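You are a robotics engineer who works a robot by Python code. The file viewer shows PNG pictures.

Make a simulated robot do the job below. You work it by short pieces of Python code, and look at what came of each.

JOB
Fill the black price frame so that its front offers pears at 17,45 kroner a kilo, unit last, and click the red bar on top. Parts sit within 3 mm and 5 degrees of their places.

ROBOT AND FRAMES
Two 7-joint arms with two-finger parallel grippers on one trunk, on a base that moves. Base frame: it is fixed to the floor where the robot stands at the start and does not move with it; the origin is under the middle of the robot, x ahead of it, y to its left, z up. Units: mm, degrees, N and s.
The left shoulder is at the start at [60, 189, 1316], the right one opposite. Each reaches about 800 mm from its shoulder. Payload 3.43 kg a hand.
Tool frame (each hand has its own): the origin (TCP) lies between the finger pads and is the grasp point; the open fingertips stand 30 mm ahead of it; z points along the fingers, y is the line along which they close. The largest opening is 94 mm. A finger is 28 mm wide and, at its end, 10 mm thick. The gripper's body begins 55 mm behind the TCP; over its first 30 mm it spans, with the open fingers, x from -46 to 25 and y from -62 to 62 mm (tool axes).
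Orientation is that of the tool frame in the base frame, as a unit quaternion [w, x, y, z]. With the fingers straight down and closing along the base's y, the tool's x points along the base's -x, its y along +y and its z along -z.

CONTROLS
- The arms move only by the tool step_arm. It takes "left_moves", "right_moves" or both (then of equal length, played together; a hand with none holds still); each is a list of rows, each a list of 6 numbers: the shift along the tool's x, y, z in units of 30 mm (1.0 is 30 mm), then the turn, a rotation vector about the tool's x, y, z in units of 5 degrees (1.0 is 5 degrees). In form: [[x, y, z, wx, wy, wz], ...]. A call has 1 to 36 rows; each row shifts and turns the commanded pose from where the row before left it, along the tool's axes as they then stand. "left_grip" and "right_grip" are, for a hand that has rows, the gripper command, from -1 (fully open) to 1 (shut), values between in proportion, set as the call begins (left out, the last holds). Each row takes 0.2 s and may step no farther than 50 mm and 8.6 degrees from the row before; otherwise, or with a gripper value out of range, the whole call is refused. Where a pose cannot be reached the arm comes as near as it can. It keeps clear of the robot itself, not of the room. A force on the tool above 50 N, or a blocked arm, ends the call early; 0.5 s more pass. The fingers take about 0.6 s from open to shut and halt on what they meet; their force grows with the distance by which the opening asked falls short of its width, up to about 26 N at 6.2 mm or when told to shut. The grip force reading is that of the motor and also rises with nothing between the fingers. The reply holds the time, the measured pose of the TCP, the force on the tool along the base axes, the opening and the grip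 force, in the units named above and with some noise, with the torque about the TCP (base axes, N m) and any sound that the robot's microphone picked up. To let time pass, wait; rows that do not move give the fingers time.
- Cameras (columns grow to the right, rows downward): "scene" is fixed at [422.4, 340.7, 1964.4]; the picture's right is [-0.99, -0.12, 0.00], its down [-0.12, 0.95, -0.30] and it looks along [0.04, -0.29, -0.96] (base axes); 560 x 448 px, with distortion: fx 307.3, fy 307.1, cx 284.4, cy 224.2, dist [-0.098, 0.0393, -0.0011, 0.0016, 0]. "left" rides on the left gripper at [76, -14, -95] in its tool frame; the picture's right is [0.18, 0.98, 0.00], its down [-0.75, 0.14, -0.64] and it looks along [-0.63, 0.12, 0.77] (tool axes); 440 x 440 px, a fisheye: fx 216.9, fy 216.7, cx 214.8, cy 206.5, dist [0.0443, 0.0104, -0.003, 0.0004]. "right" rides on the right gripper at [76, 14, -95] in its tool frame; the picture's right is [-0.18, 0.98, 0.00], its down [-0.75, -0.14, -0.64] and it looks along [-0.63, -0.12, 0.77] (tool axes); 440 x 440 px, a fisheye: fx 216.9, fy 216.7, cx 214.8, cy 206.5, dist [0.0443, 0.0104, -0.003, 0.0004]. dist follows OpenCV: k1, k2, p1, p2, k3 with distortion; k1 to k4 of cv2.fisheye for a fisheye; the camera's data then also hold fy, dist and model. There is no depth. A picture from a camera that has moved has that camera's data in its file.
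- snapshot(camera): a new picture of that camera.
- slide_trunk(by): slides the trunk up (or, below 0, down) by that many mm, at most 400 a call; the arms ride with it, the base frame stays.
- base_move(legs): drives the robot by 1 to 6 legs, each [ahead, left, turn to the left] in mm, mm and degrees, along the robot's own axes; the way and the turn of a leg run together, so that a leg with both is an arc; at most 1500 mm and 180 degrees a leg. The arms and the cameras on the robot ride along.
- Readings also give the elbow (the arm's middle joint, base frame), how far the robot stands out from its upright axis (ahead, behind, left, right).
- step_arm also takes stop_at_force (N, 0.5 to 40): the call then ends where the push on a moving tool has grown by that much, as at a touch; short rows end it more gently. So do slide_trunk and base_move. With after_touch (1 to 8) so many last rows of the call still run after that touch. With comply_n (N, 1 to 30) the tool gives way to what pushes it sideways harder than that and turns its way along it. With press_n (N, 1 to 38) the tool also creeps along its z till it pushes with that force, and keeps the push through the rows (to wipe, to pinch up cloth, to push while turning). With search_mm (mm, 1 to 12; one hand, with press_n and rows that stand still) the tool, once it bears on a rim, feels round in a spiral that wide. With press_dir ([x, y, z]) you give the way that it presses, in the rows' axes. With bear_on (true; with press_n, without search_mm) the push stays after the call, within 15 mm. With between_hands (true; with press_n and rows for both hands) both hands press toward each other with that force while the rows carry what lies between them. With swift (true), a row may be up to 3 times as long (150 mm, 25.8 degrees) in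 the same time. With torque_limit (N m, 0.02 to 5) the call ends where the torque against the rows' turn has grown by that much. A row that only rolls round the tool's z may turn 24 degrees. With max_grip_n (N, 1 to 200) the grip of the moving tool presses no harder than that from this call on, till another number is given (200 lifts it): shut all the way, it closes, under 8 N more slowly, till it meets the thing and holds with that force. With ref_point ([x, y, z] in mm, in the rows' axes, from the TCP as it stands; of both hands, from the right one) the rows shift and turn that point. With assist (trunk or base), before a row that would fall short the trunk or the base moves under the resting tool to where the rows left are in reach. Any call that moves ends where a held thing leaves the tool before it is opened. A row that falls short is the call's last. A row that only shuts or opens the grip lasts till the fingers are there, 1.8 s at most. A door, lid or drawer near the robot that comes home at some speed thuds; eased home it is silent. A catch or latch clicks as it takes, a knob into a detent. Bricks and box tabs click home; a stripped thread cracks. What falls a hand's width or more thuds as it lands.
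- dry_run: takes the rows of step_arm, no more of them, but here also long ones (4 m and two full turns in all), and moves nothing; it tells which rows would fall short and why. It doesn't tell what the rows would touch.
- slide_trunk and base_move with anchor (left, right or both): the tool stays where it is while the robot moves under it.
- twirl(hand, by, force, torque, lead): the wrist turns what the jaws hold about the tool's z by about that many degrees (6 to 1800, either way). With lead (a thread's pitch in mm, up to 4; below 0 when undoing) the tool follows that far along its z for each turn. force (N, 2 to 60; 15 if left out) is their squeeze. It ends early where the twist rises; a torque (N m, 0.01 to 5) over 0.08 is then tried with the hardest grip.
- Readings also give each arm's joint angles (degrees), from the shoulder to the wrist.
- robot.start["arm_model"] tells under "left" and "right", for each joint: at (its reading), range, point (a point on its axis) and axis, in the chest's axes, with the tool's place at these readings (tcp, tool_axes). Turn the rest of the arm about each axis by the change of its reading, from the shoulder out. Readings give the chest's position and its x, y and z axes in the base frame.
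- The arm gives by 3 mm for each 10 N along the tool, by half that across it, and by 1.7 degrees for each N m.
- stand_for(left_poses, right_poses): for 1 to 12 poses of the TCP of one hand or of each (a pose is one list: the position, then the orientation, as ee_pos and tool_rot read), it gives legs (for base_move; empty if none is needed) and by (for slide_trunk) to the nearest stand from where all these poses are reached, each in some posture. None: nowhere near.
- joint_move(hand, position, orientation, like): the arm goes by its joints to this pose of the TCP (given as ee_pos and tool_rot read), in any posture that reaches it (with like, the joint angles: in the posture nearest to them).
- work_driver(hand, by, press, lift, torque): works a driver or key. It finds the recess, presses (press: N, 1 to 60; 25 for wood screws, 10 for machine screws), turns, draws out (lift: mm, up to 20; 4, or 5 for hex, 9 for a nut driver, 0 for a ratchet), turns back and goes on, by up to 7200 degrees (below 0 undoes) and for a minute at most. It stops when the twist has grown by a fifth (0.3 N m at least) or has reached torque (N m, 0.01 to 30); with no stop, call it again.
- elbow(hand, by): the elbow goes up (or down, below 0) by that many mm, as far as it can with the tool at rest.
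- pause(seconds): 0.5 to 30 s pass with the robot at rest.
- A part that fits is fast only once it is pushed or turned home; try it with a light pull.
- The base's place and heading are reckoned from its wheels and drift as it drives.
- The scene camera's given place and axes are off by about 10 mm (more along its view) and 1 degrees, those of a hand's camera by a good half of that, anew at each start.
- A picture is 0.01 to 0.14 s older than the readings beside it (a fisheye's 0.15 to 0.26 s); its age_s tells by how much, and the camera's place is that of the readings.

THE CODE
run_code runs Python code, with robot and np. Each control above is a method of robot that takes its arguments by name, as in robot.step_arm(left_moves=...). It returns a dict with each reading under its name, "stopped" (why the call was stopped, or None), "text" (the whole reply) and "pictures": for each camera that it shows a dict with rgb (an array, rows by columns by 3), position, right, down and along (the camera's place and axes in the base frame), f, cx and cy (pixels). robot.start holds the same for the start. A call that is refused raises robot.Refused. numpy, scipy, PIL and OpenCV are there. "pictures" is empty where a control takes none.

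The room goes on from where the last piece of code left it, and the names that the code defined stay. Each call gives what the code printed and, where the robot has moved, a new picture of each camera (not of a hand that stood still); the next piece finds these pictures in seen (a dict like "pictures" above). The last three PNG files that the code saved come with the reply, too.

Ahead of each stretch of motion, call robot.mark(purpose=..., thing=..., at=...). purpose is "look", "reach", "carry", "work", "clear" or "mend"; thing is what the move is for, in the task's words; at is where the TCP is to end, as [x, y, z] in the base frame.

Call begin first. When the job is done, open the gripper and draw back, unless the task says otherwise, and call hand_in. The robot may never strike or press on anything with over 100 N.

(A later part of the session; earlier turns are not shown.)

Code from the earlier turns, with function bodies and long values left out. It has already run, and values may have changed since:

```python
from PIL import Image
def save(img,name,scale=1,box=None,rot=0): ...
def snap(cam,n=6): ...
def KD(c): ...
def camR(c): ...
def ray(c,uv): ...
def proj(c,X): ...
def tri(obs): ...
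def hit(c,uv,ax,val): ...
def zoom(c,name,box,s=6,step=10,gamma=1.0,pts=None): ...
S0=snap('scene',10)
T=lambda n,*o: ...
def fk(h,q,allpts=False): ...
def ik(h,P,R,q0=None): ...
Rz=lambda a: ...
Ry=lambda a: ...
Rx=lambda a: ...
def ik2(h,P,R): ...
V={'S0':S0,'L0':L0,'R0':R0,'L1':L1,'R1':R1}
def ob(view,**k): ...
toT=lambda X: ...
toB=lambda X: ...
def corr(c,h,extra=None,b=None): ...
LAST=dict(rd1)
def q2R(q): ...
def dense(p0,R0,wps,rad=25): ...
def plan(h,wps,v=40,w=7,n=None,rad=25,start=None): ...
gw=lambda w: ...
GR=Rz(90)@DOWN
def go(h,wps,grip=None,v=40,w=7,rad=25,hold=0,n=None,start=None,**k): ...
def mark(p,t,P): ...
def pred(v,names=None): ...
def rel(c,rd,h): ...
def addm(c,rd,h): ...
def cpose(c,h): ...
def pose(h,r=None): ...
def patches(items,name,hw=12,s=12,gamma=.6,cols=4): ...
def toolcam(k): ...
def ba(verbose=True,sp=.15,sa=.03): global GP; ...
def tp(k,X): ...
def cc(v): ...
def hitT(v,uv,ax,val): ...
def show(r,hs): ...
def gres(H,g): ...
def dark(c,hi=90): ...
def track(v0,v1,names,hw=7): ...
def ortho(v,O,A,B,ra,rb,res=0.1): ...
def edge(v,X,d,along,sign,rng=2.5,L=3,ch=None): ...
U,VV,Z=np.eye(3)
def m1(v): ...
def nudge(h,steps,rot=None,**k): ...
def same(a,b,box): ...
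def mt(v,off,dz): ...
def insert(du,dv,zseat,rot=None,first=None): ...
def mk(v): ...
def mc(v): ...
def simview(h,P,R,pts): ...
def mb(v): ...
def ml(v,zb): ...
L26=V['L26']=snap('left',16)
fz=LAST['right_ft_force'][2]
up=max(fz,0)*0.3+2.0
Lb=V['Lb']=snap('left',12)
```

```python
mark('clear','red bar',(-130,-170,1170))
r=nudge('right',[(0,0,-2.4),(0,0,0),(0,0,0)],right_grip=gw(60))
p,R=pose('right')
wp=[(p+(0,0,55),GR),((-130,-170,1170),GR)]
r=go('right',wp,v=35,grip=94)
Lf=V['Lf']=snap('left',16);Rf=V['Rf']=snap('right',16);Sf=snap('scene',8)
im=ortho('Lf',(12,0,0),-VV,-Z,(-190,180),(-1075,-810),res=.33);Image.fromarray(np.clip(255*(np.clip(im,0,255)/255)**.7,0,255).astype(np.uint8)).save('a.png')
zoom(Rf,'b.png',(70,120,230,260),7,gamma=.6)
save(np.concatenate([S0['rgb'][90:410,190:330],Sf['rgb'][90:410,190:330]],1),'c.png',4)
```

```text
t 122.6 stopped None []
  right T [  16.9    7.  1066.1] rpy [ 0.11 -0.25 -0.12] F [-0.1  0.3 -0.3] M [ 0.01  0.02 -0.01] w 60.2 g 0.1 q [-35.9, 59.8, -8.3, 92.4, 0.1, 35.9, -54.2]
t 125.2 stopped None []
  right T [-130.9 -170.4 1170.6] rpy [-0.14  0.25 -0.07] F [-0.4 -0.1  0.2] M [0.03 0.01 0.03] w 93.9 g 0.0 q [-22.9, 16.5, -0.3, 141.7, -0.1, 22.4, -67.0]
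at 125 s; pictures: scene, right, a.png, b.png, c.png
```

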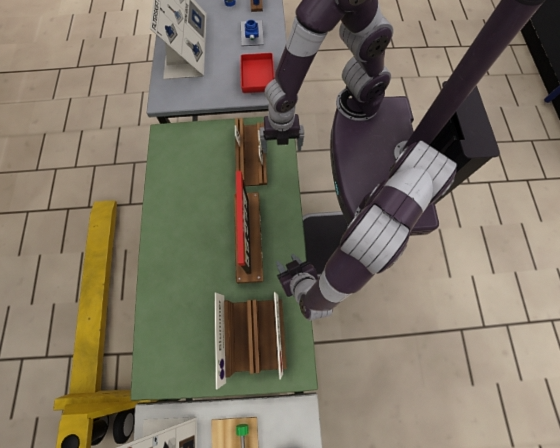

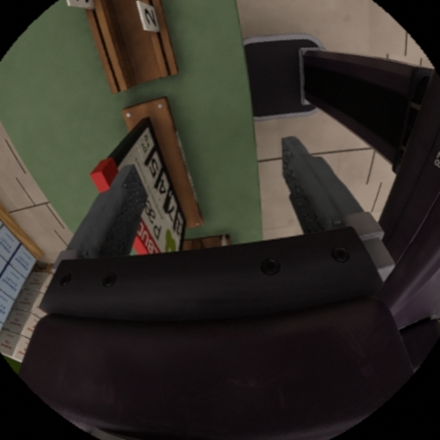

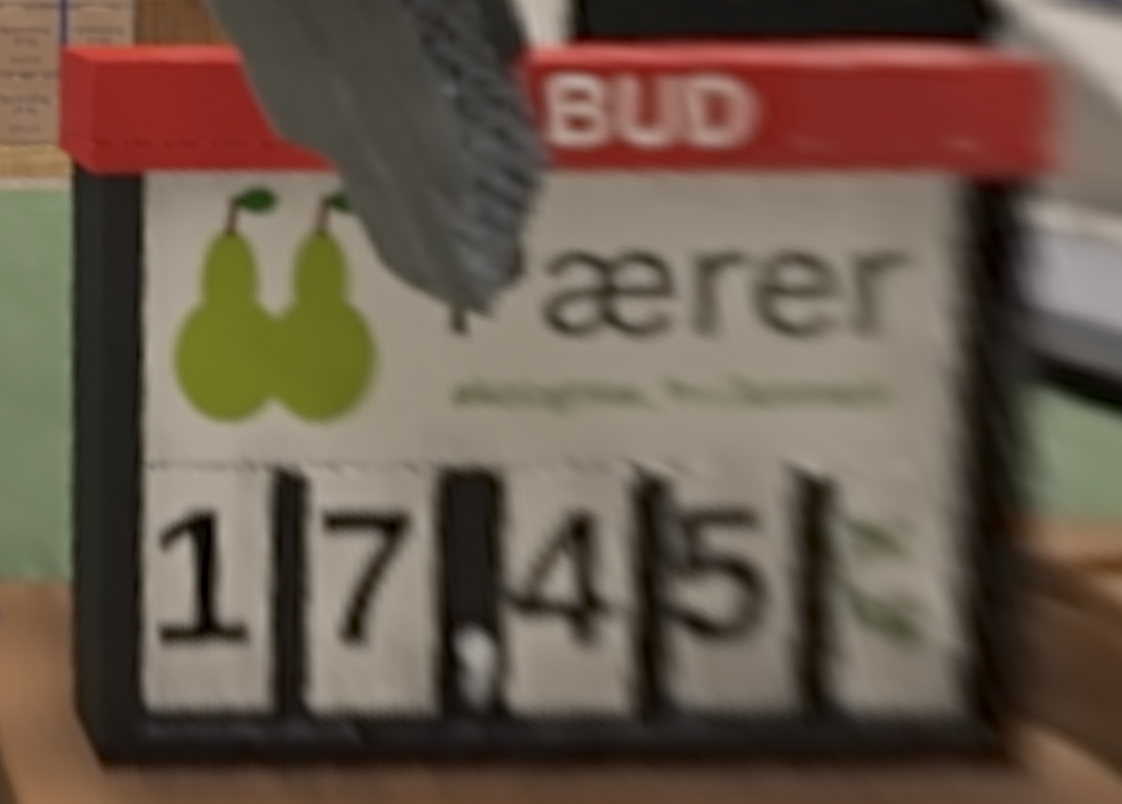

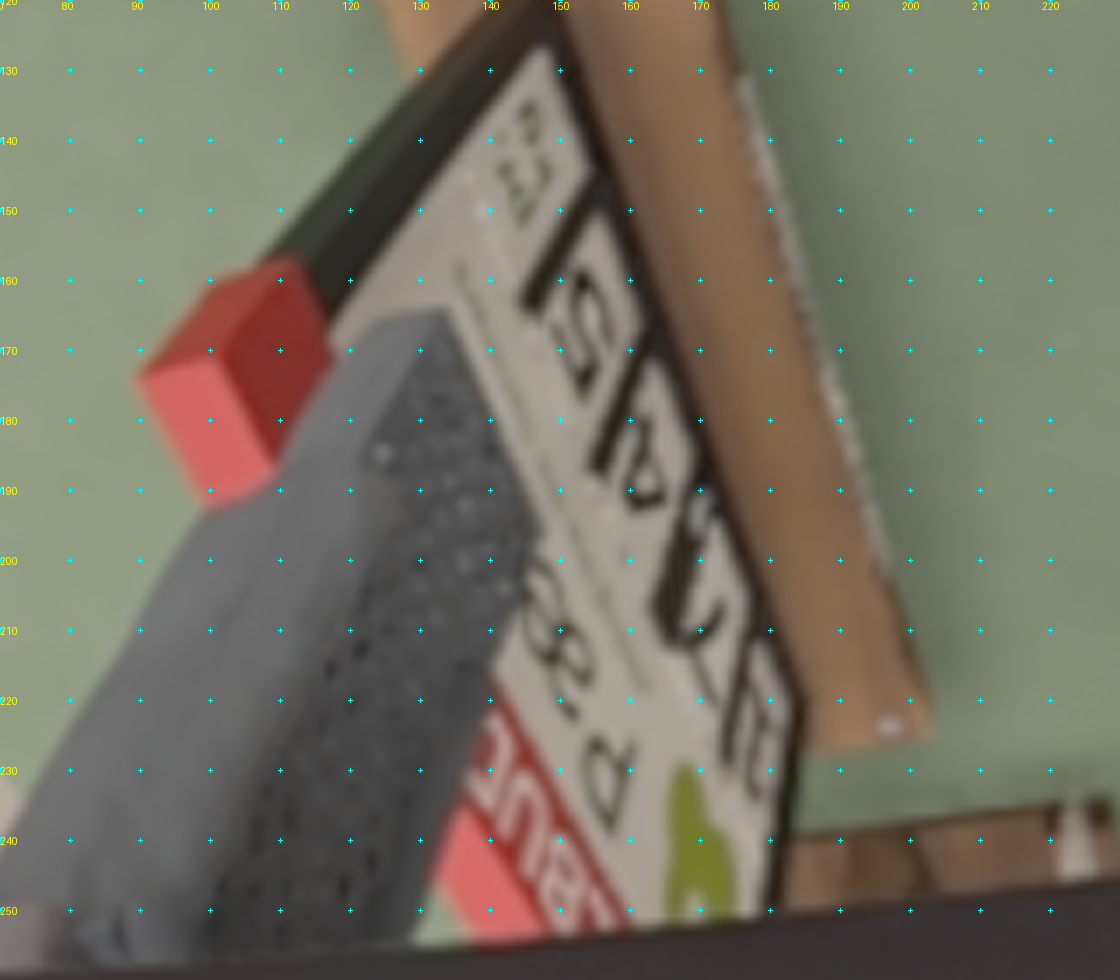

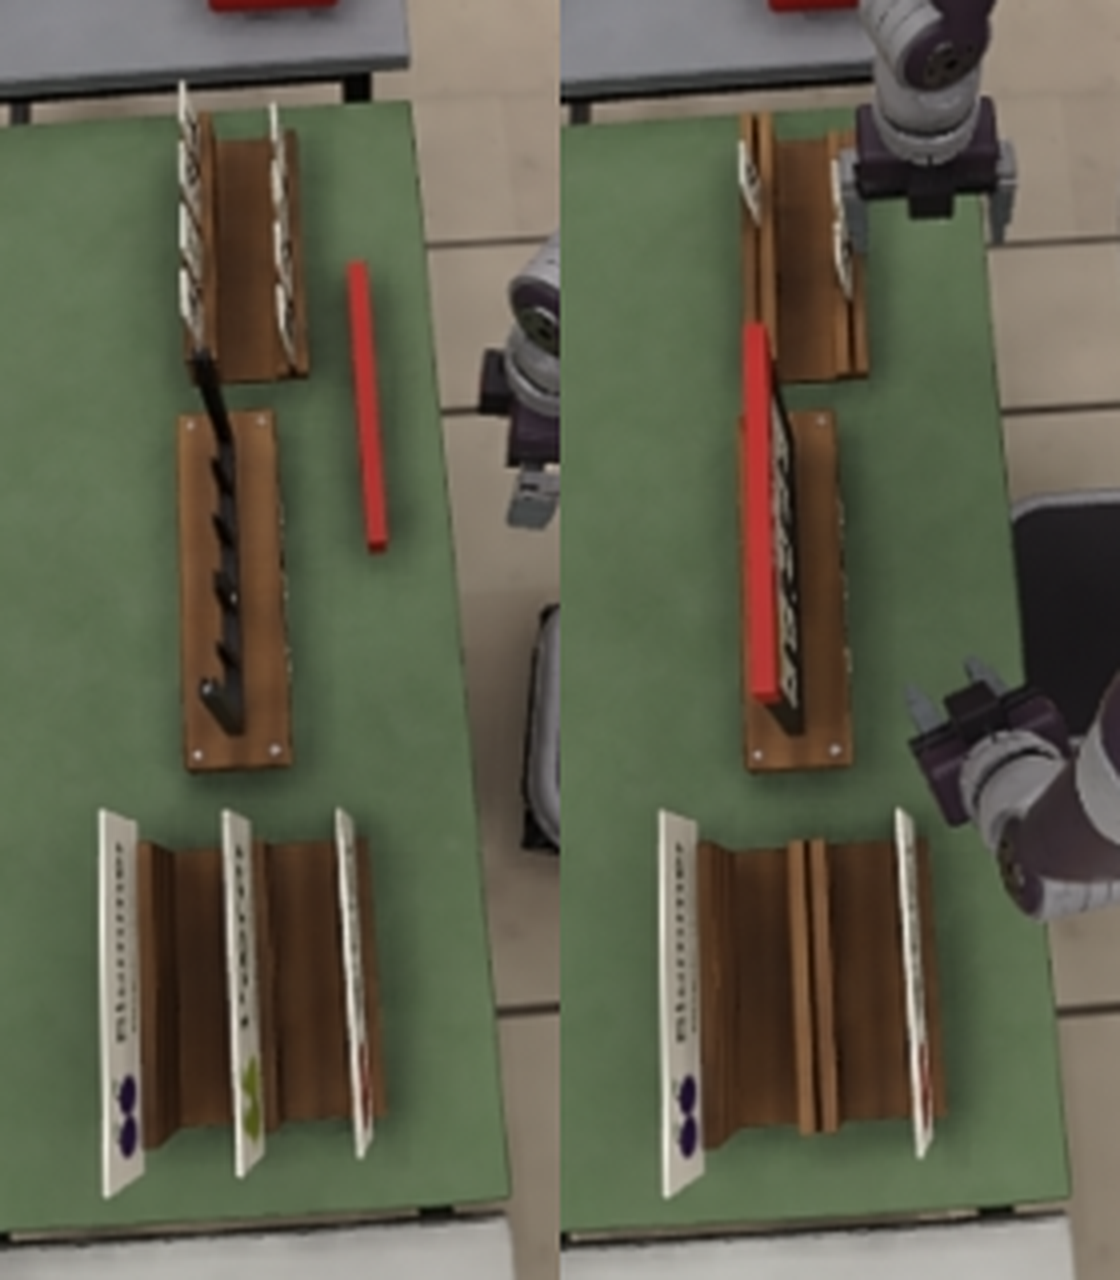

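Request:
hand_in()

```text
Handed in.
```

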